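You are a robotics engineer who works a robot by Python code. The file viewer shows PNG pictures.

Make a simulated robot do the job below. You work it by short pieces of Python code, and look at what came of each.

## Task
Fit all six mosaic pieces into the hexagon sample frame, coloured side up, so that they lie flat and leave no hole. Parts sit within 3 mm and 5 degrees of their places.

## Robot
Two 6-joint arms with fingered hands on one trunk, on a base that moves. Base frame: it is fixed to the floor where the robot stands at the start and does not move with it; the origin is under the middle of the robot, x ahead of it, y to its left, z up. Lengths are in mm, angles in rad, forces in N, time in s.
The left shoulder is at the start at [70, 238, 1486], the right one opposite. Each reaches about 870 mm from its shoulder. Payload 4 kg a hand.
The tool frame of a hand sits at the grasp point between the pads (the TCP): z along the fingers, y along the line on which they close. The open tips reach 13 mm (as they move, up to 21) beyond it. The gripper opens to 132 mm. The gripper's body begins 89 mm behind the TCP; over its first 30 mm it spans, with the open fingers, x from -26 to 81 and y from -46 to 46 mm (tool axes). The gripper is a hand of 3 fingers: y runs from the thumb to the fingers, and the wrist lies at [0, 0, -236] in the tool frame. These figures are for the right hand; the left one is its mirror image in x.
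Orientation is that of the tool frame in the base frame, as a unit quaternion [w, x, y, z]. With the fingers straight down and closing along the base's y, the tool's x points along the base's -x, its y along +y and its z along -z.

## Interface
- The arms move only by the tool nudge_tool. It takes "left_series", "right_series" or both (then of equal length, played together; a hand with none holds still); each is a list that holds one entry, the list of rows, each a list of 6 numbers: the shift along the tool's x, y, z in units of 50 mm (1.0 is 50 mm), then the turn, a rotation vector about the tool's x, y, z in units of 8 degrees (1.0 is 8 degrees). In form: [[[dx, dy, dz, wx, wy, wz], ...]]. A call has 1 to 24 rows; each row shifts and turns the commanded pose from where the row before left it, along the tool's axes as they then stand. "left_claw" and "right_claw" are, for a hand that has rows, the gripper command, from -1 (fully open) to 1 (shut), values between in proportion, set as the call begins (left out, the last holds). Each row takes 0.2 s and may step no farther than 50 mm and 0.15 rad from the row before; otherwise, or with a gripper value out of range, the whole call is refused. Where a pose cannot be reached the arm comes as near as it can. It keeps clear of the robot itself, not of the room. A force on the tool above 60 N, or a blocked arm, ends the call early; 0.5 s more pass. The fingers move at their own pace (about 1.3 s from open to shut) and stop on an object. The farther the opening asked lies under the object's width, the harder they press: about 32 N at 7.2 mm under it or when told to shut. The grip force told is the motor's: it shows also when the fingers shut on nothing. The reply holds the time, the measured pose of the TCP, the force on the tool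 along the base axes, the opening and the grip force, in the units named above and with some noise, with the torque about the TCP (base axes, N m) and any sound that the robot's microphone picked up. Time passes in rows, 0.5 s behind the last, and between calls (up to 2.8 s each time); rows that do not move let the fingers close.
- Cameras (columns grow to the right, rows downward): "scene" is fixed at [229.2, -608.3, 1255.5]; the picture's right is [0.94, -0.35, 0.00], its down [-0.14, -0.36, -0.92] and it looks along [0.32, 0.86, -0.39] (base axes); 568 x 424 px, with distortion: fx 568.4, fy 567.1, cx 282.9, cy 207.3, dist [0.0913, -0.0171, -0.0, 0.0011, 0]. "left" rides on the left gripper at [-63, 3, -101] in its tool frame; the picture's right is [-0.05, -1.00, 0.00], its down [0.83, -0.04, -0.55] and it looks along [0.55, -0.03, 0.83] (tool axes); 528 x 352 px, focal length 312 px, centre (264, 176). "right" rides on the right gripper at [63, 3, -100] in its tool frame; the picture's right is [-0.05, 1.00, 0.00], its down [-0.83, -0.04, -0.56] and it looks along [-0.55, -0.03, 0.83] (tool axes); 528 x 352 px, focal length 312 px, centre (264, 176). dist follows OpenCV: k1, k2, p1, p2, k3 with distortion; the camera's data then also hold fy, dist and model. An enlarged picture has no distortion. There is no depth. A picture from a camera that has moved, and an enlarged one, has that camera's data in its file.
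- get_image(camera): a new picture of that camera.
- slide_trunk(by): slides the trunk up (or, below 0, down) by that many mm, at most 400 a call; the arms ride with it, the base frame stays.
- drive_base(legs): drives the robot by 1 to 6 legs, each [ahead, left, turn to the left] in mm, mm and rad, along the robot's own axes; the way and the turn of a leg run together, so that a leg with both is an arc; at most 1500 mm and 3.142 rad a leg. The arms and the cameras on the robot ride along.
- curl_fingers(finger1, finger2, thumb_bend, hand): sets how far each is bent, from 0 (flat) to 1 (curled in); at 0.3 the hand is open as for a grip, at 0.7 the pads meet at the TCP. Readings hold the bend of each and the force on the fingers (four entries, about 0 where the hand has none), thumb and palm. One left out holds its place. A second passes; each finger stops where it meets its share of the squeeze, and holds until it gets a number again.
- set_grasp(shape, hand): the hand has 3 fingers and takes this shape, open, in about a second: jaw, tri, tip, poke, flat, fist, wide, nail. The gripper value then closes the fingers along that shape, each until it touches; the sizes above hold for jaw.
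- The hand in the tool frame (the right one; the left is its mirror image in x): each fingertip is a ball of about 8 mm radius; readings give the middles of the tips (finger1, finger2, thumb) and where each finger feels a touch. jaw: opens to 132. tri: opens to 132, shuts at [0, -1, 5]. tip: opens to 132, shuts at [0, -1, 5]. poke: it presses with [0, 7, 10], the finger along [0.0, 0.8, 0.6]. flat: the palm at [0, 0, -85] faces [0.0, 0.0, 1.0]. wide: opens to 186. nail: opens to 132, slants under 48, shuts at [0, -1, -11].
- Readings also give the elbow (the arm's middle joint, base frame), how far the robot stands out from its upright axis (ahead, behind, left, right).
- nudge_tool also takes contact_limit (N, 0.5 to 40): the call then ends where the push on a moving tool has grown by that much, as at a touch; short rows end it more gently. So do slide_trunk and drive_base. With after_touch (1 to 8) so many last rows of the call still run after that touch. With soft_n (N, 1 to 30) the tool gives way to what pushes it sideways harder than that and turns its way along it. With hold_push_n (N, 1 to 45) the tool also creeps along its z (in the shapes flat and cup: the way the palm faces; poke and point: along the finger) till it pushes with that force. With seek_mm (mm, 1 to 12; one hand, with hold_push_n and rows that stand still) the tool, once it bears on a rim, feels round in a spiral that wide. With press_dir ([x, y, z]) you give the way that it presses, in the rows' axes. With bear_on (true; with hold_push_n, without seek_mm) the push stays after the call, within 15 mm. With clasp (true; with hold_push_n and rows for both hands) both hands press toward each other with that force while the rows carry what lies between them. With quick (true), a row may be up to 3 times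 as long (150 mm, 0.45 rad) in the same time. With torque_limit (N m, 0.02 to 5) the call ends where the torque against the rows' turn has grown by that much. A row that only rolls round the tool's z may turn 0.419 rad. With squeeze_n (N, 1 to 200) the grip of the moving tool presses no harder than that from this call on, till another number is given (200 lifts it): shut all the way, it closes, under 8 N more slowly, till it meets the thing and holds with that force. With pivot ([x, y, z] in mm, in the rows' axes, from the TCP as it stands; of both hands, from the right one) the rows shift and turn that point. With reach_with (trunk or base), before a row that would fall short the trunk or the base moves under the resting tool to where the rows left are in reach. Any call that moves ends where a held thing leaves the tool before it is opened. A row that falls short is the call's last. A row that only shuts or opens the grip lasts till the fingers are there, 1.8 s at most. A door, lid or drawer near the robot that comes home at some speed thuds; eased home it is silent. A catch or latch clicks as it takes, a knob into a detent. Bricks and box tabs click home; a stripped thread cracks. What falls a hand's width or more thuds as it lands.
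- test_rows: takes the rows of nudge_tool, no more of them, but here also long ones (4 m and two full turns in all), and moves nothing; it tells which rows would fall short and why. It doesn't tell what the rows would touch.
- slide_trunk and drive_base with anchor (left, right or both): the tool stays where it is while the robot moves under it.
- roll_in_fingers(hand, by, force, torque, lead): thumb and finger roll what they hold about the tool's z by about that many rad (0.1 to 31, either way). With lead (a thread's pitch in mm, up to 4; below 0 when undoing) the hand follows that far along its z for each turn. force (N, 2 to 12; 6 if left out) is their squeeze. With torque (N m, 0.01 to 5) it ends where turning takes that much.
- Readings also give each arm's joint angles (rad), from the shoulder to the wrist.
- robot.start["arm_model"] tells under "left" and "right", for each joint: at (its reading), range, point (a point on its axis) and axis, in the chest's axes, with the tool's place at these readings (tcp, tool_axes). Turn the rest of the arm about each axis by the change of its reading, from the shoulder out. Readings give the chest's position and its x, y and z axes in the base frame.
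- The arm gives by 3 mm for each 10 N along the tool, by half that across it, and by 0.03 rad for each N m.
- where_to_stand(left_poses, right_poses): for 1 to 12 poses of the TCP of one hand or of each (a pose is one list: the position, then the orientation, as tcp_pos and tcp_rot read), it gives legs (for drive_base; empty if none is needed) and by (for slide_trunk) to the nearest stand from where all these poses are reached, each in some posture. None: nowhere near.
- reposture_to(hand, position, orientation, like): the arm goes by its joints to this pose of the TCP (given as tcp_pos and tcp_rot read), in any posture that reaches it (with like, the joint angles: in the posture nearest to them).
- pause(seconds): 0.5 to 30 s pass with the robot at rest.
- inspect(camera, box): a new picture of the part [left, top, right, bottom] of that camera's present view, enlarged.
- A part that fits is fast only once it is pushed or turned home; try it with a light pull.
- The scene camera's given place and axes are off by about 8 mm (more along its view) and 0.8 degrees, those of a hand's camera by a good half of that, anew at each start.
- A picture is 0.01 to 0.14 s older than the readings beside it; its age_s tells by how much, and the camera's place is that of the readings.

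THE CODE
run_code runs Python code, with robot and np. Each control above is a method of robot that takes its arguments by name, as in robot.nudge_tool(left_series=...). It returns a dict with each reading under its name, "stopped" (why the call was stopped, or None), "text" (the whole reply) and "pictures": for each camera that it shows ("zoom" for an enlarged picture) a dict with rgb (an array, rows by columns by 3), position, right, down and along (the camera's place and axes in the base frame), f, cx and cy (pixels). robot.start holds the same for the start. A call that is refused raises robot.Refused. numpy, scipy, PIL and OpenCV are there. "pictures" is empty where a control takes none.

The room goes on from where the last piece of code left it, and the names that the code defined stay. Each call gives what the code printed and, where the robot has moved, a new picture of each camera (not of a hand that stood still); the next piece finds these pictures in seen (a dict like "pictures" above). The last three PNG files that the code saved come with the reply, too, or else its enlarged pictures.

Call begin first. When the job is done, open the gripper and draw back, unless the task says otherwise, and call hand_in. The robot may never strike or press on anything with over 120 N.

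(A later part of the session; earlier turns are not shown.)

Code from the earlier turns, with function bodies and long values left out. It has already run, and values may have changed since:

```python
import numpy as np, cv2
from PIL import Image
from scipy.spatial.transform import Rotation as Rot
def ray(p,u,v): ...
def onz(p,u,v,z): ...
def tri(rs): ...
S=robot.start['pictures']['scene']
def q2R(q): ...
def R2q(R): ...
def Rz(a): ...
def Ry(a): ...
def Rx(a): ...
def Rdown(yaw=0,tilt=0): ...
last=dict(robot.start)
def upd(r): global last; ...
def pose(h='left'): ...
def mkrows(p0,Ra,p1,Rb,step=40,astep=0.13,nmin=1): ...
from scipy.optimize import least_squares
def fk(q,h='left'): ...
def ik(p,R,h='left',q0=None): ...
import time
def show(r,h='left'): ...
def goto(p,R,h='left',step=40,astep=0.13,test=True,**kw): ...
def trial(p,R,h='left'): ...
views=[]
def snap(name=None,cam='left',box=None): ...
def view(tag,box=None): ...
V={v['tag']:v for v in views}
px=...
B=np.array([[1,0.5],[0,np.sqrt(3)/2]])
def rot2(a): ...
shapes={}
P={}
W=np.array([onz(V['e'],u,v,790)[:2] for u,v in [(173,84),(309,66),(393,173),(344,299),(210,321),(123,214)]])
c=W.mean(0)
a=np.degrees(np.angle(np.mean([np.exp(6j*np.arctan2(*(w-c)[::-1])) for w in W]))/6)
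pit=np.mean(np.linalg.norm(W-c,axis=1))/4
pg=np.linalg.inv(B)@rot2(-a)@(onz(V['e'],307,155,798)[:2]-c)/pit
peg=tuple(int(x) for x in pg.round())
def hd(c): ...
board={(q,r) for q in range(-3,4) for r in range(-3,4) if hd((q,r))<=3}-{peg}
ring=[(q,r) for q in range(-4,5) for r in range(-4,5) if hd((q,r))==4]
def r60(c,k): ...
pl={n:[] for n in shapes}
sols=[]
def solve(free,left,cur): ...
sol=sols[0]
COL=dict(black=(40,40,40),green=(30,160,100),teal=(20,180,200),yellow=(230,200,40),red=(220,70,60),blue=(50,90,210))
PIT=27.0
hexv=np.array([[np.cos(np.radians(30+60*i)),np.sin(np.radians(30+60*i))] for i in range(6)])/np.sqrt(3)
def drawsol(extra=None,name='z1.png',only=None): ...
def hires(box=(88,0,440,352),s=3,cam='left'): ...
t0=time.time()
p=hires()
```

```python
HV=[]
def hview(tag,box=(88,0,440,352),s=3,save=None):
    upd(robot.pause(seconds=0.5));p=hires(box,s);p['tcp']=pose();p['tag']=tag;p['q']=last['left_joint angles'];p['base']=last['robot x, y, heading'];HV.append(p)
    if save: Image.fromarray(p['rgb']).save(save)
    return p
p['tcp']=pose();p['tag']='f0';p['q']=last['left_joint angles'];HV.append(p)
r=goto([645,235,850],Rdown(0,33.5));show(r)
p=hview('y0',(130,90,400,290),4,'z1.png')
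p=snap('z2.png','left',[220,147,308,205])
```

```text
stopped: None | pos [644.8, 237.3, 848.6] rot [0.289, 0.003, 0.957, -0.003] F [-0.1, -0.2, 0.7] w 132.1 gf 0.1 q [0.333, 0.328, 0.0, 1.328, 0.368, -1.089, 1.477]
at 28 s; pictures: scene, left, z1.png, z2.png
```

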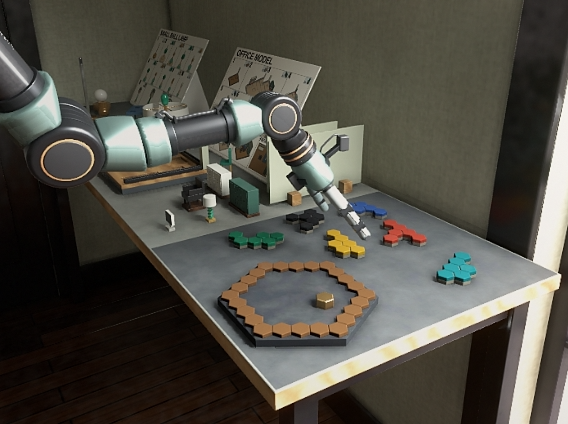

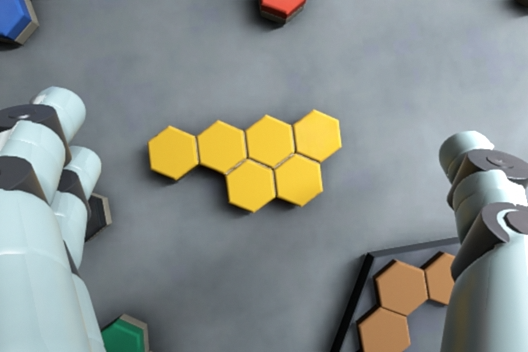

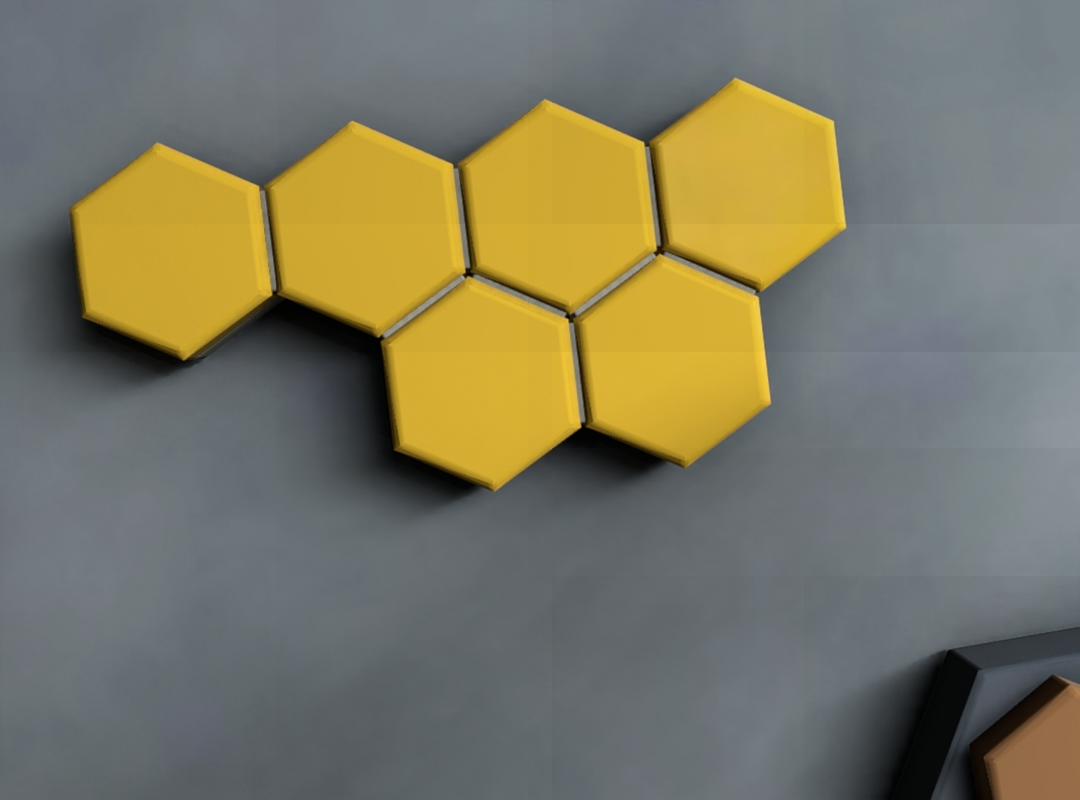

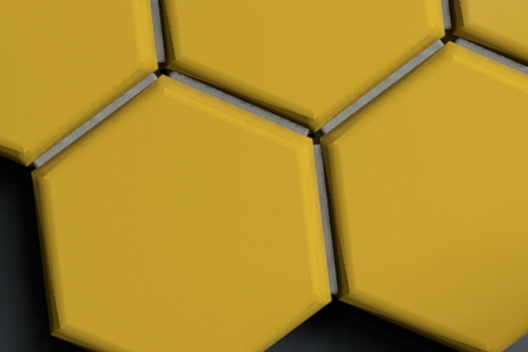

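```python
from scipy.ndimage import map_coordinates,gaussian_filter1d
NB=[(1,0),(0,1),(-1,1),(-1,0),(0,-1),(1,-1)]
def edges_of(cells,half,zc):
    E=[];cs=set(cells)
    for c in cells:
        cc=B@np.array(c)*PIT
        for i,d in enumerate(NB):
            if (c[0]+d[0],c[1]+d[1]) in cs: continue
            n=np.array([np.cos(np.pi/3*i),np.sin(np.pi/3*i),0]);t=np.array([-n[1],n[0],0])
            for s in (-3.2,3.2):
                E.append((np.r_[cc,zc]+n*half+t*s,n,t))
    return E
def proj(p,X):  # X in camera coords
    return np.stack([p['f']*X[...,0]/X[...,2]+p['cx']-0.5,p['f']*X[...,1]/X[...,2]+p['cy']-0.5],-1)
def camT(p):
    R=np.array([p['right'],p['down'],p['along']]).T;u,s,vt=np.linalg.svd(R);T=np.eye(4);T[:3,:3]=u@vt;T[:3,3]=p['position'];return T
def mkT(R,t): T=np.eye(4);T[:3,:3]=R;T[:3,3]=t;return T
def dT(x): return mkT(Rot.from_rotvec(x[3:6]).as_matrix(),x[:3])
inv=np.linalg.inv
def ap(T,X): return X@T[:3,:3].T+T[:3,3]
HUE=dict(ring=(28,14),yellow=(47,12),red=(6,14),green=(155,16),teal=(186,14),blue=(222,14))
def isobj(rgb,kind):
    h,s,v=cv2.cvtColor((np.array(rgb,np.float32)/255).reshape(1,1,3),cv2.COLOR_RGB2HSV)[0,0]
    if kind=='black': return v<0.36 and s<0.4
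    return abs((h-HUE[kind][0]+180)%360-180)<HUE[kind][1] and s>(0.3 if kind in('ring','red') else 0.42) and v>0.2
def measure(p,T,E,kind,win):
    img=p['rgb'].astype(np.float32);H,W=img.shape[:2];o=inv(T)[:3,3];M=[]
    ss=np.arange(-win-1.0,win+1.001,0.08);ts=np.linspace(-2.2,2.2,9)
    for X,n,t in E:
        v=o-X;v/=np.linalg.norm(v)
        if v@n>0.02: continue
        # for steep back views the silhouette is the upper chamfer edge; skip those
        if -(v@n)>0.95*v[2]: continue
        G=X+ss[:,None,None]*n+ts[None,:,None]*t;uv=proj(p,ap(T,G))
        if uv.min()<1 or uv[...,0].max()>W-2 or uv[...,1].max()>H-2: continue
        pr=np.stack([map_coordinates(img[...,c],[uv[...,1],uv[...,0]],order=1).mean(1) for c in range(3)],1)
        g=gaussian_filter1d(pr,2,axis=0,order=1)
        if kind=='black': sc=g.mean(1)
        else:
            ui=proj(p,ap(T,X-n*(win+2.5)));ui=np.clip(ui,0,[W-1,H-1]);ci=img[int(ui[1]),int(ui[0])]
            if not isobj(ci,kind): continue
            cd=ci-ci.mean();cd/=np.linalg.norm(cd)
            ch=(pr@cd)/(pr.mean(1)+25);sc=-gaussian_filter1d(ch,2,order=1)*100
        ok=np.abs(ss)<=win;i=np.argmax(np.where(ok,sc,-1e9))
        if sc[i]<(0.8 if kind=='black' else 1.5) or not(ok[i-1] and ok[i+1]): continue
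        if kind=='black' and not isobj(pr[max(0,i-12)],kind): continue
        den=sc[i-1]-2*sc[i]+sc[i+1];s=ss[i]+(0.04*(sc[i-1]-sc[i+1])/den if den<0 else 0)
        M.append((X,n,t,proj(p,ap(T,X+s*n)),sc[i]))
    return M
def resid(p,T,M,grow=0):
    X=np.array([m[0]+grow*m[1] for m in M]);t=np.array([m[2] for m in M]);n=np.array([m[1] for m in M]);u=np.array([m[3] for m in M])
    Xc=ap(T,X);a=proj(p,Xc);b=proj(p,ap(T,X+t))-a;nn=np.stack([b[:,1],-b[:,0]],1);nn/=np.linalg.norm(nn,axis=1)[:,None]
    nn*=np.sign(((proj(p,ap(T,X+n))-a)*nn).sum(1))[:,None]
    return ((u-a)*nn).sum(1)*Xc[:,2]/p['f']
def fit(p,T,E,kind,dof=(0,1,2,3,4,5),wins=(5,3,1.5,0.9),prior=None,grow=False):
    dof=list(dof);cen=mkT(np.eye(3),np.mean([e[0] for e in E],0));g=0
    for w in wins:
        M=measure(p,T,E,kind,w)
        if len(M)<6: return T,M,None
        def TT(x): y=np.zeros(6);y[dof]=x[:len(dof)];y[3:]/=50;return T@cen@dT(y)@inv(cen)
        def f(x):
            r=resid(p,TT(x),M,x[-1] if grow else 0)
            return np.r_[r,x*0.003] if prior is None else np.r_[r,prior(TT(x)),x*0.003]
        s=least_squares(f,np.zeros(len(dof)+grow),loss='cauchy',f_scale=max(0.12,w/6));T=TT(s.x);g=s.x[-1] if grow else 0
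    r=resid(p,T,M,g)
    return T,M,dict(n=len(M),mad=float(np.median(np.abs(r)).round(3)),inl=int((np.abs(r)<0.3).sum()),g=round(float(g),2))
def overlay(p,items,name):
    im=p['rgb'].copy()
    for T,cells,half,zc,M,col in items:
        for c in cells:
            pts=proj(p,ap(T,np.c_[B@np.array(c)*PIT+hexv*2*half,np.full(6,zc)]))
            cv2.polylines(im,[(pts*16).astype(np.int32)],True,col,1,cv2.LINE_AA,4)
        for m in M or []: cv2.circle(im,tuple((m[3]*16).astype(int).tolist()),40,(255,0,255),-1,cv2.LINE_AA,4)
    Image.fromarray(im).save(name)
ER=edges_of(ring,13.5,-1.0);EP={n:edges_of(s,13.0,-1.4) for n,s in shapes.items()}
def objT(n,z): return mkT(Rz(P[n]['a']),np.r_[P[n]['o'],z])
p=HV[0];T,M,i=fit(p,inv(camT(p))@objT('frame',794),ER,'ring',grow=True);Tw=camT(p)@T;print(i,Tw[:3,3],Rot.from_matrix(Tw[:3,:3]).as_euler('zyx',degrees=True));overlay(p,[(T,ring,13.5,-1,M,(0,255,0))],'z1.png');TF=Tw
p=HV[1];T,M,i=fit(p,inv(camT(p))@objT('yellow',790),EP['yellow'],'yellow',grow=True);Tw=camT(p)@T;print(i,Tw[:3,3],Rot.from_matrix(Tw[:3,:3]).as_euler('zyx',degrees=True));overlay(p,[(T,shapes['yellow'],13,-1.4,M,(0,255,0))],'z2.png')
```

```text
{'n': 108, 'mad': 0.039, 'inl': 108, 'g': 0.01} [504.01797733  91.36743308 796.42423343] [-18.63020062  -0.03900982   0.40397443]
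{'n': 38, 'mad': 0.032, 'inl': 38, 'g': 0.23} [650.97192554 284.95313692 792.07074585] [-21.08944389  -0.16080772   0.31289944]
at 28 s; pictures: z1.png, z2.png
```

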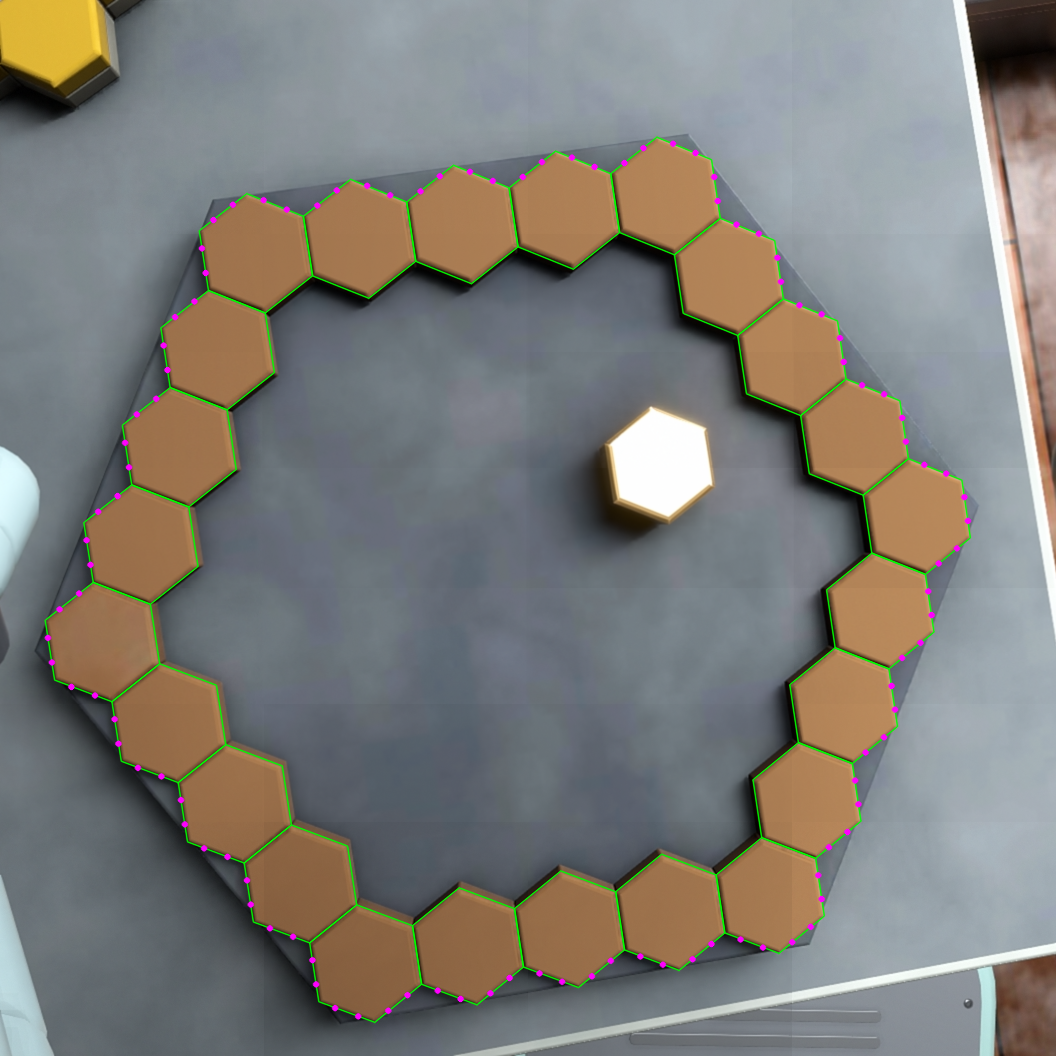

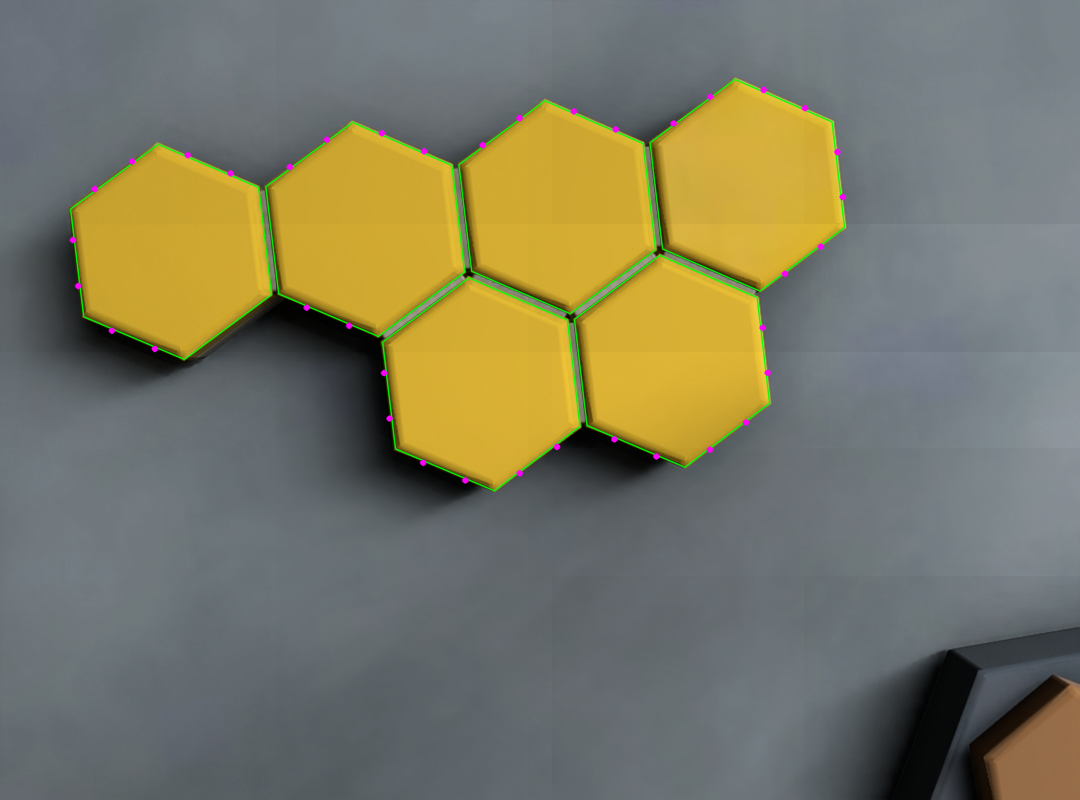

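```python
r=upd(robot.slide_trunk(by=25))
def fitring(p,T0=None,**kw):
    T,M,i=fit(p,inv(camT(p))@(TF if T0 is None else T0),ER,'ring',grow=True,**kw);p['Tring']=T;p['Mring']=M
    Tw=camT(p)@T;print(p.get('tag'),i,Tw[:3,3].round(2),Rot.from_matrix(Tw[:3,:3]).as_euler('zyx',degrees=True).round(2));return T,M
fitring(HV[0])
for yaw in (0,55):
    off=Rz(yaw)@np.array([30,0,0])
    r=goto([504+off[0],91+off[1],875],Rdown(yaw));show(r)
    p=hview('f%d'%yaw,(88,0,440,352),2);T,M=fitring(p,wins=(7,5,3,1.5,0.9))
overlay(p,[(T,ring,13.5,-1,M,(0,255,0))],'z1.png')
```

```text
f0 {'n': 108, 'mad': 0.039, 'inl': 108, 'g': 0.01} [504.02  91.37 796.42] [-18.63  -0.04   0.4 ]
stopped: None | pos [532.9, 91.2, 877.9] rot [-0.001, 0.002, 1.0, -0.001] F [0.5, 0.2, 0.7] w 132.1 gf 0.0 q [0.394, -0.017, 0.0, 1.452, -0.014, -1.85, 1.571]
f0 {'n': 57, 'mad': 0.075, 'inl': 57, 'g': 0.02} [502.81  92.21 794.43] [-18.84  -0.06   0.69]
stopped: None | pos [523.0, 114.7, 872.8] rot [0.001, -0.465, 0.885, 0.0] F [-0.1, 0.8, 0.2] w 132.1 gf 0.1 q [0.356, 0.038, 0.0, 1.492, 0.037, -1.845, 2.534]
f55 {'n': 52, 'mad': 0.111, 'inl': 49, 'g': -0.03} [502.52  95.19 795.53] [-18.98   0.74   0.47]
at 34 s; pictures: scene, right, left, z1.png
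```

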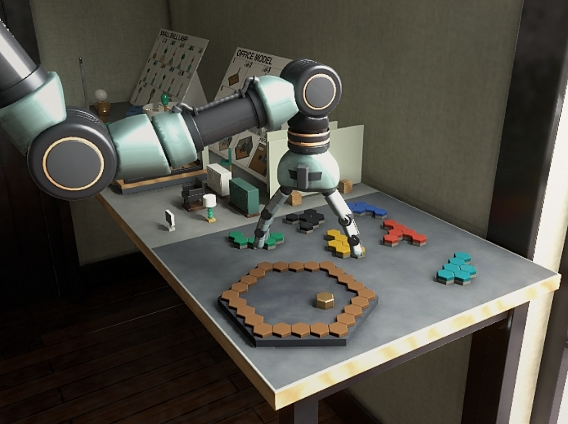

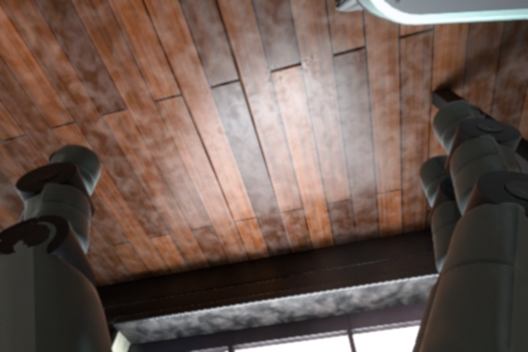

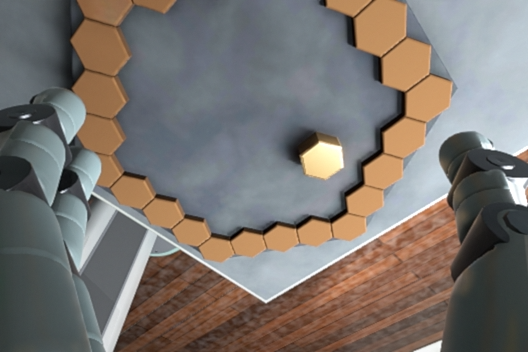

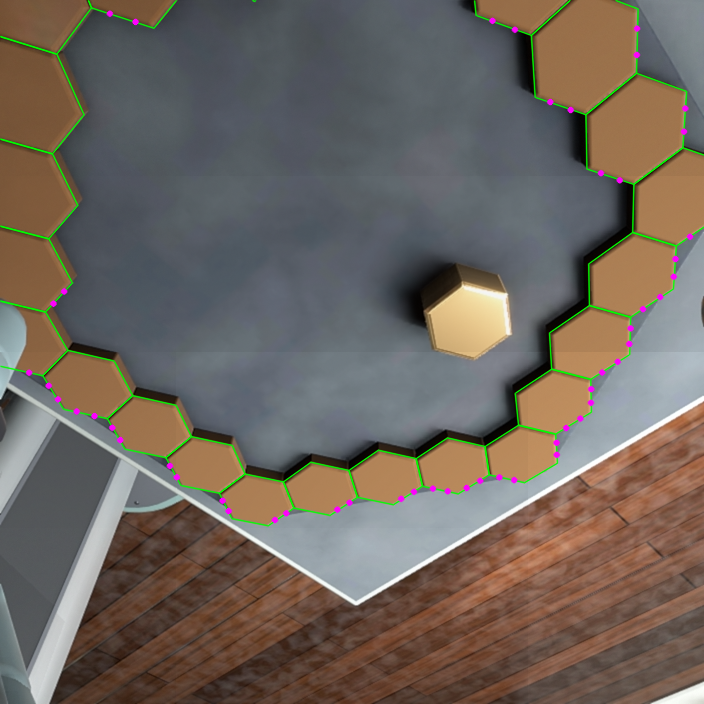

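```python
def gotoyaw(p,yaw,tilt=0,**kw):
    # go by way of yaw steps so the wrist turns the allowed way round
    global YAW
    p0,_=pose();n=int(np.ceil(abs(yaw-YAW)/150)) or 1;y0=YAW
    for i in range(1,n+1):
        r=goto(p0+(np.array(p)-p0)*i/n,Rdown(y0+(yaw-y0)*i/n,tilt),**kw)
        if r['stopped']: break
    YAW=yaw;return r
YAW=55
for yaw,z in ((-60,870),(-120,850),(-180,870),(-240,850)):
    off=Rz(yaw)@np.array([20,0,0])
    r=gotoyaw([504+off[0],91+off[1],z],yaw);show(r)
    p=hview('f%d'%yaw,(0,0,528,352),2);T,M=fitring(p,wins=(7,5,3,1.5,0.9))
overlay(p,[(T,ring,13.5,-1,M,(0,255,0))],'z1.png')
CV=[p for p in HV if 'Tring' in p]
def toolT(p): return mkT(p['tcp'][1],p['tcp'][0])
for p in CV: print((inv(toolT(p))@camT(p))[:3,3].round(2))
def f(x):
    F=mkT(Rz(x[9]),x[6:9]);out=[]
    for p in CV:
        D=inv(F)@camT(p)@dT(x[:6])@p['Tring'];out+=list(D[:3,3])+list(Rot.from_matrix(D[:3,:3]).as_rotvec()*150)
    return np.array(out)
s=least_squares(f,np.r_[np.zeros(6),504,91,796,-18.7]);print(s.x.round(4));print(s.fun.reshape(-1,6).round(2))
```

```text
stopped: None | pos [513.9, 73.0, 869.0] rot [-0.001, 0.502, 0.865, 0.001] F [0.8, 0.2, 0.3] w 132.1 gf 0.1 q [0.328, -0.073, 0.0, 1.518, -0.075, -1.847, 0.522]
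f-60 {'n': 62, 'mad': 0.065, 'inl': 62, 'g': 0.05} [499.1   90.33 795.31] [-18.82  -0.58   0.32]
stopped: None | pos [494.3, 75.2, 851.7] rot [0.002, 0.866, 0.5, 0.001] F [0.3, -0.2, 0.8] w 132.1 gf 0.1 q [0.253, -0.068, 0.0, 1.564, -0.065, -1.812, -0.524]
f-120 None [504.02  91.37 796.42] [-18.63  -0.04   0.4 ]
stopped: None | pos [484.0, 91.3, 867.0] rot [-0.001, 1.0, -0.003, -0.001] F [0.1, 0.4, -0.4] w 132.1 gf 0.1 q [0.236, -0.028, 0.0, 1.642, -0.03, -1.88, -1.578]
f-180 None [494.76 101.45 783.63] [-15.88  -5.56 -16.03]
stopped: None | pos [493.3, 107.6, 850.6] rot [-0.001, 0.866, -0.501, 0.001] F [-0.4, -0.4, 0.2] w 132.1 gf 0.1 q [0.251, 0.024, 0.0, 1.569, 0.024, -1.817, -2.62]
f-240 None [504.02  91.37 796.42] [-18.63  -0.04   0.4 ]
[ -61.78    3.12 -101.46]
[ -62.38    4.35 -100.43]
[ -62.36    3.06 -101.6 ]
[ -61.26    2.04 -101.48]
[ -62.83    4.37 -100.16]
[ -64.59    4.83 -100.68]
[-64.22   2.88 -99.84]
[-5.244100e+00  5.098100e+00 -2.622000e+00  8.600000e-03  8.400000e-03
  7.880000e-02  5.012942e+02  9.402050e+01  7.981472e+02 -2.187110e+01]
[[ -0.78   1.23   0.66   0.48  -1.8   -3.28]
 [  0.39  -0.29   0.51  -4.75  -3.78  -1.15]
 [ -1.     0.89   1.36   0.28  -5.47  -1.56]
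 [ -1.09  -2.22   1.67  -5.6    2.36  -1.14]
 [  5.9   -0.12   2.67   0.67   7.95  -0.68]
 [ -6.75   4.83  -9.48 -29.25 -22.2    8.44]
 [  3.33  -4.31   2.6    7.92  -3.26  -0.63]]
at 46 s; pictures: scene, left, z1.png
```

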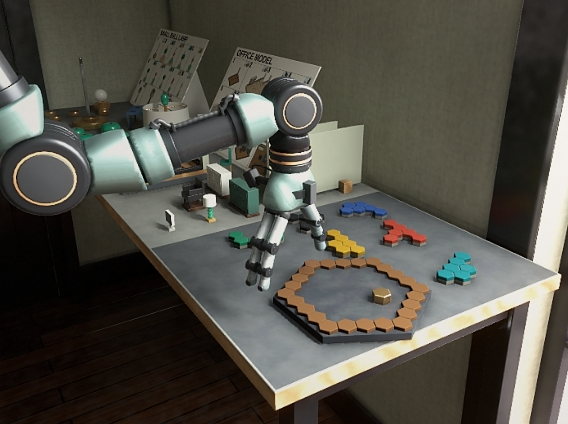

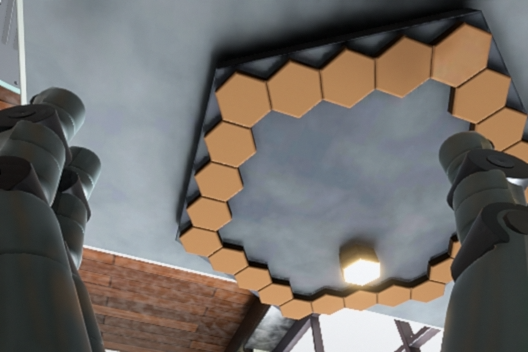

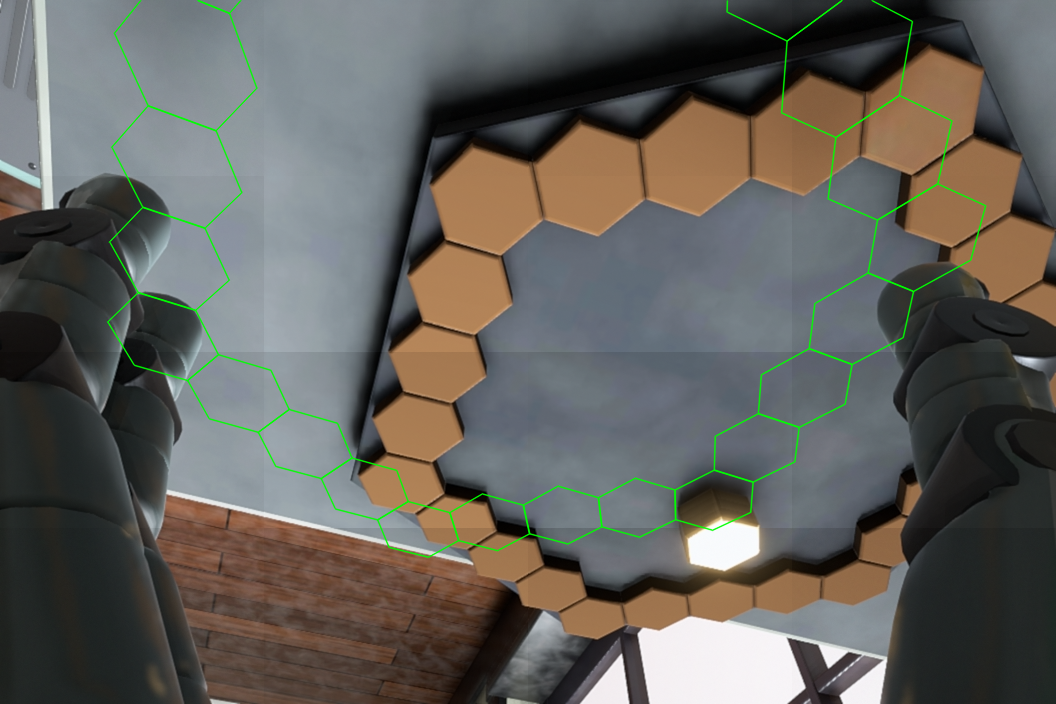

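```python
print(last['text'])
ims=[cv2.resize(p['rgb'],(792,528)) for p in HV[-4:]]
Image.fromarray(np.vstack([np.hstack(ims[:2]),np.hstack(ims[2:])])).save('z1.png')
p=snap('z2.png','scene',[220,190,500,398])
```

```text
time: 45.9
left_tcp_pos: [493.5, 107.5, 851.0]
left_tcp_rot: [-0.001, 0.866, -0.5, 0.0]
left_contact_force: [-0.6, -0.9, -0.1]
left_mean force: [-0.01, 0.32, 0.02]
left_ft_torque: [-0.01, -0.01, -0.02]
left_gripper_width: 132.1
left_grasp_force: 0.1
left_shape: jaw
left_bend: [0.3, 0.3, 0.3]
left_finger forces: [0.1, 0.0, 0.0, 0.1, 0.0, 0.0]
left_fingertips: [[-11.4, 73.5, 4.6], [12.6, 74.8, 4.5], [0.1, -74.8, 3.7]]
left_joint angles: [0.251, 0.024, 0.0, 1.569, 0.024, -1.817, -2.618]
left_elbow: [180.9, 106.2, 1038.3]
right_tcp_pos: [199.6, -496.5, 736.1]
right_tcp_rot: [0.0, 0.0, 1.0, 0.0]
right_contact_force: [0.7, 0.3, 0.4]
right_mean force: [-0.1, -0.02, 0.35]
right_ft_torque: [0.02, 0.02, 0.0]
right_gripper_width: 132.1
right_grasp_force: 0.0
right_shape: jaw
right_bend: [0.3, 0.3, 0.3]
right_finger forces: [0.0, 0.1, 0.0, 0.0, 0.1, 0.0]
right_fingertips: [[12.1, 73.8, 5.3], [-12.5, 74.1, 5.8], [-0.9, -74.9, 3.9]]
right_joint angles: [-0.693, 0.539, 0.0, 1.937, 0.436, -1.203, -1.372]
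right_elbow: [-84.7, -540.7, 1111.0]
trunk travel left (down, up): [-789.0, 151.0]
robot x, y, heading: [2.8, -137.2, -0.001]
stands out: [573.0, 235.0, 324.0, 473.0]
chest position: [0.6, -138.0, 1342.6]
chest axes: [[1.0, 0.0, -0.0013], [0.0, 1.0, 0.0005], [0.0013, -0.0005, 1.0]]
at 46 s; pictures: z1.png, z2.png
```

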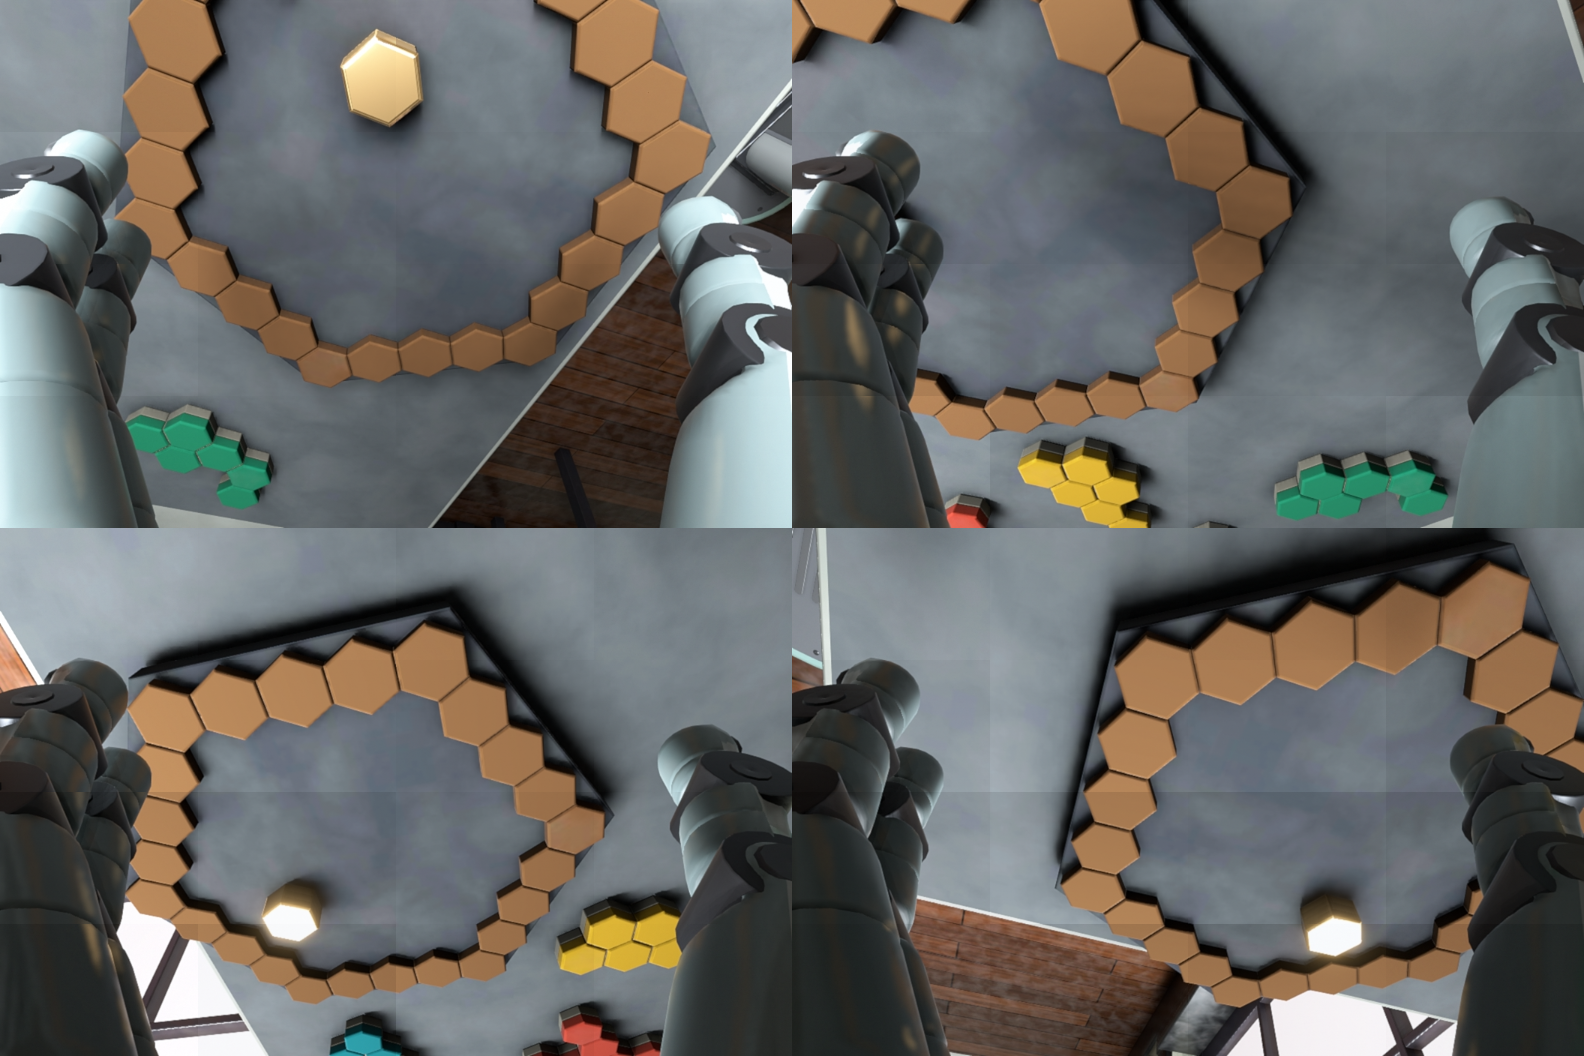

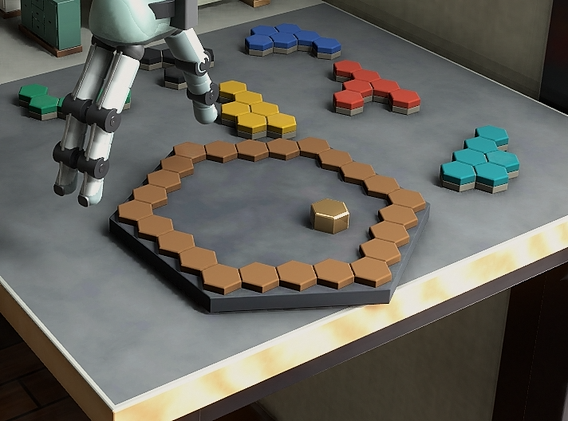

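```python
p=HV[-2]
cs=[(452*0+u,v) for u,v in [(430,658-528),(576,826-528),(483,965-528),(308,987-528),(165,712-528)]]
Wc=np.array([onz(p,u*1056/792,v*1056/792,795)[:2] for u,v in cs]);print(Wc.round())
c=(Wc[0]+Wc[3])/2;a=np.degrees(np.angle(np.mean([np.exp(6j*np.arctan2(*(w-c)[::-1])) for w in Wc]))/6);print(c,a)
pw=onz(p,290*4/3,(922-528)*4/3,804)[:2];print('peg',np.linalg.inv(B)@rot2(-a)@(pw-c)/27)
TF1=TF.copy();TF=mkT(Rz(a),np.r_[c,795])
T,M=fitring(p,wins=(7,5,3,1.5,0.9));TF=camT(p)@T
for p in HV[-3:]: T,M=fitring(p,wins=(7,7,5,3,1.5,0.9))
overlay(p,[(T,ring+[peg],13.5,-1,M,(0,255,0))],'z1.png')
def f(x):
    out=[]
    for j,p in enumerate(CV):
        F=mkT(Rz(x[9]),x[6:9]) if j<4 else mkT(Rz(x[12]),[x[10],x[11],x[8]])
        D=inv(F)@camT(p)@dT(x[:6])@p['Tring'];out+=list(D[:3,3])+list(Rot.from_matrix(D[:3,:3]).as_rotvec()*150)
    return np.array(out)
s=least_squares(f,np.r_[np.zeros(6),504,91,796,-18.7,c,a]);np.set_printoptions(suppress=True,linewidth=160);print(s.x.round(4));print(s.fun.reshape(-1,6).round(2))
```

```text
[[474. 102.]
 [549. 177.]
 [653. 149.]
 [680.  46.]
 [500.  -2.]]
[576.70638288  73.72025354] -15.29229415064916
peg [ 2.01515786 -0.94697856]
f-180 {'n': 67, 'mad': 0.074, 'inl': 61, 'g': 0.03} [580.71  74.29 794.41] [-15.33   0.31  -0.55]
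f-120 {'n': 49, 'mad': 0.034, 'inl': 49, 'g': 0.14} [584.24  70.81 796.84] [-15.28  -0.42  -0.18]
f-180 {'n': 67, 'mad': 0.074, 'inl': 61, 'g': 0.03} [580.71  74.29 794.41] [-15.33   0.31  -0.55]
f-240 {'n': 48, 'mad': 0.064, 'inl': 47, 'g': 0.0} [586.02  79.08 794.01] [-15.25   0.65  -0.12]
[ -2.6767   4.2372  -0.0578  -0.0025   0.004    0.0156 498.8303  93.426  797.5061 -19.5024 586.1273  72.9275 -15.9003]
[[ 0.4  -0.25 -1.04  0.36  0.3  -0.06]
 [-0.04  0.06 -0.45 -0.05  0.11  0.13]
 [ 0.58 -0.57  0.57 -0.24  0.57 -0.24]
 [-0.94  0.77  0.46  0.1   0.22  0.16]
 [ 1.19  0.05  1.03  0.56  0.49  0.02]
 [-1.31 -1.2  -0.55  0.22  0.61 -0.12]
 [ 0.12  1.15 -0.02  0.34  0.1   0.09]]
at 46 s; pictures: z1.png
```

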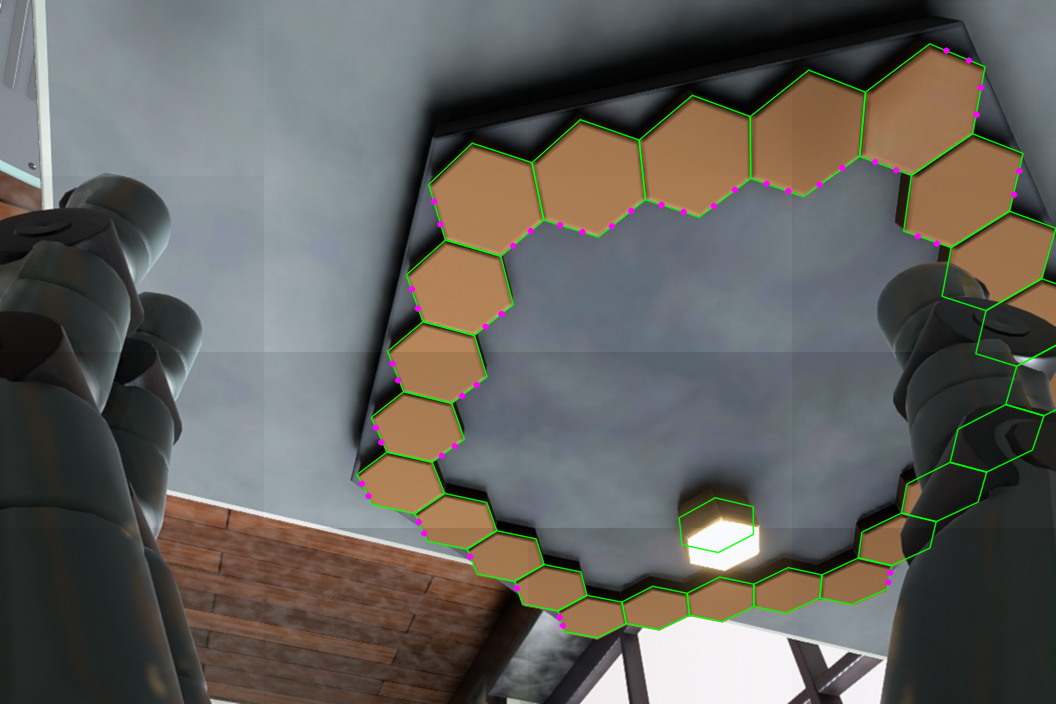

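```python
XC=s.x[:6].copy()
Tn=inv(toolT(CV[0]))@camT(CV[0])
def f2(x):
    out=[]
    for j,p in enumerate(CV):
        F=mkT(Rz(x[9]),x[6:9]) if j<4 else mkT(Rz(x[12]),[x[10],x[11],x[8]])
        D=inv(F)@toolT(p)@Tn@dT(x[:6])@p['Tring'];out+=list(D[:3,3])+list(Rot.from_matrix(D[:3,:3]).as_rotvec()*150)
    return np.array(out)
s2=least_squares(f2,s.x);print(s2.x.round(3));print(s2.fun.reshape(-1,6).round(2));print(np.std(s.fun),np.std(s2.fun))
print((Tn@dT(s2.x[:6])).round(4)); print(np.mean([inv(toolT(p))@camT(p)@dT(XC) for p in CV],0).round(4))
r=gotoyaw([520,150,900],-90);show(r)
Z=[0,0,0,0,0,0]
def claw(v,n=4,**kw): return upd(robot.nudge_tool(left_series=[[Z]*n],left_claw=v,**kw))
ims=[];ims2=[]
for shp in ('jaw','tip','nail'):
    r=upd(robot.set_grasp(shape=shp,hand='left'))
    for v in (-0.5,0,0.25,0.5,0.6,0.7):
        r=claw(v);print(shp,v,r['left_gripper_width'],r['left_fingertips'],r['left_bend'])
        if v in(0.25,0.6):
            ims.append(snap()['rgb'])
            u=np.array([520,150,930])-S['position'];uu=283+568*(u@S['right'])/(u@S['along']);vv=207+568*(u@S['down'])/(u@S['along'])
            ims2.append(snap(None,'scene',[int(uu-60),int(vv-45),int(uu+60),int(vv+45)])['rgb'])
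Image.fromarray(np.vstack([np.hstack(ims[0::2]),np.hstack(ims[1::2])])).save('z1.png')
Image.fromarray(np.vstack([np.hstack(ims2[0::2]),np.hstack(ims2[1::2])])).save('z2.png')
```

```text
[ -3.349   3.03   -1.021  -0.002   0.007   0.009 500.092  93.195 798.382 -19.204 586.277  73.39  -15.583]
[[ 0.3   0.   -0.96  0.    0.15  0.07]
 [ 0.11 -0.43 -0.34  0.12 -0.12 -0.05]
 [-0.43  0.11 -0.32 -0.28  0.39 -0.01]
 [ 0.02  0.32 -0.19  0.07  0.5  -0.01]
 [ 0.29 -0.52  1.53  0.2   0.27  0.11]
 [-0.27  0.56 -0.28  0.28  0.41 -0.08]
 [-0.02 -0.04  0.57  0.32  0.4  -0.03]]
0.5569061340386839 0.38638893256705964
[[  -0.0466    0.8302    0.5556  -59.6534]
 [  -0.9988   -0.0322   -0.0357    6.3684]
 [  -0.0117   -0.5566    0.8307 -103.9907]
 [   0.        0.        0.        1.    ]]
[[  -0.0412    0.8301    0.556   -59.1456]
 [  -0.9991   -0.0275   -0.033     6.0134]
 [  -0.0121   -0.5569    0.8305 -103.2072]
 [   0.        0.        0.        1.    ]]
stopped: None | pos [520.3, 150.0, 899.5] rot [0.0, 0.706, 0.708, 0.0] F [0.3, 0.5, -0.9] w 132.1 gf 0.0 q [0.368, 0.141, 0.0, 1.552, 0.141, -1.92, 0.0]
jaw -0.5 96.7 [[-11.9, 57.2, 4.9], [12.3, 56.5, 4.5], [-0.4, -57.8, 5.0]] [0.4, 0.4, 0.41]
jaw 0 64.9 [[-12.0, 39.9, 4.9], [11.6, 39.4, 5.3], [-0.5, -42.2, 4.0]] [0.5, 0.5, 0.5]
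jaw 0.25 48.9 [[-11.8, 33.1, 4.3], [12.7, 33.1, 5.0], [-0.4, -34.0, 4.1]] [0.55, 0.55, 0.55]
jaw 0.5 33.2 [[-11.9, 24.4, 4.7], [11.0, 24.1, 4.7], [-0.3, -25.1, 4.1]] [0.6, 0.6, 0.6]
jaw 0.6 26.9 [[-12.1, 20.7, 4.8], [12.2, 20.8, 5.1], [-0.9, -22.9, 3.9]] [0.62, 0.62, 0.62]
jaw 0.7 20.1 [[-12.0, 16.5, 5.0], [11.9, 16.5, 4.9], [-0.2, -18.9, 3.9]] [0.64, 0.64, 0.64]
tip -0.5 96.7 [[-11.9, 57.5, 5.7], [11.8, 56.3, 4.9], [-0.4, -57.8, 3.3]] [0.4, 0.4, 0.41]
tip 0 65.5 [[-11.9, 39.9, 4.6], [11.7, 41.0, 4.9], [-0.4, -42.5, 4.1]] [0.5, 0.5, 0.5]
tip 0.25 48.5 [[-12.1, 33.6, 6.5], [12.3, 32.4, 4.9], [-0.4, -33.9, 4.3]] [0.55, 0.55, 0.55]
tip 0.5 32.0 [[-12.2, 23.7, 5.1], [12.1, 23.6, 5.0], [-0.1, -25.0, 4.0]] [0.6, 0.6, 0.6]
tip 0.6 25.9 [[-12.0, 20.4, 4.9], [11.8, 21.6, 5.7], [-0.1, -21.5, 3.6]] [0.62, 0.62, 0.62]
tip 0.7 21.2 [[-12.2, 17.0, 5.3], [11.9, 17.2, 4.9], [-0.7, -19.3, 3.9]] [0.65, 0.65, 0.63]
nail -0.5 95.4 [[-12.4, 56.7, 4.3], [12.2, 57.3, 5.6], [0.4, -59.3, 4.2]] [0.4, 0.4, 0.42]
nail 0 66.4 [[-11.6, 40.0, 1.0], [12.1, 40.0, 0.7], [0.1, -42.3, -0.3]] [0.51, 0.51, 0.45]
nail 0.25 49.4 [[-12.1, 33.2, -9.6], [12.7, 33.3, -10.5], [-0.5, -33.9, -10.8]] [0.58, 0.58, 0.42]
nail 0.5 31.2 [[-11.9, 24.0, -10.7], [11.9, 23.3, -11.1], [0.2, -25.1, -12.1]] [0.65, 0.65, 0.48]
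nail 0.6 25.8 [[-12.3, 20.8, -10.2], [12.0, 21.4, -11.1], [-0.1, -22.2, -12.7]] [0.67, 0.67, 0.51]
nail 0.7 19.0 [[-11.3, 17.2, -11.5], [12.2, 18.0, -10.7], [-0.4, -16.7, -12.3]] [0.7, 0.7, 0.54]
at 81 s; pictures: scene, left, z1.png, z2.png
```

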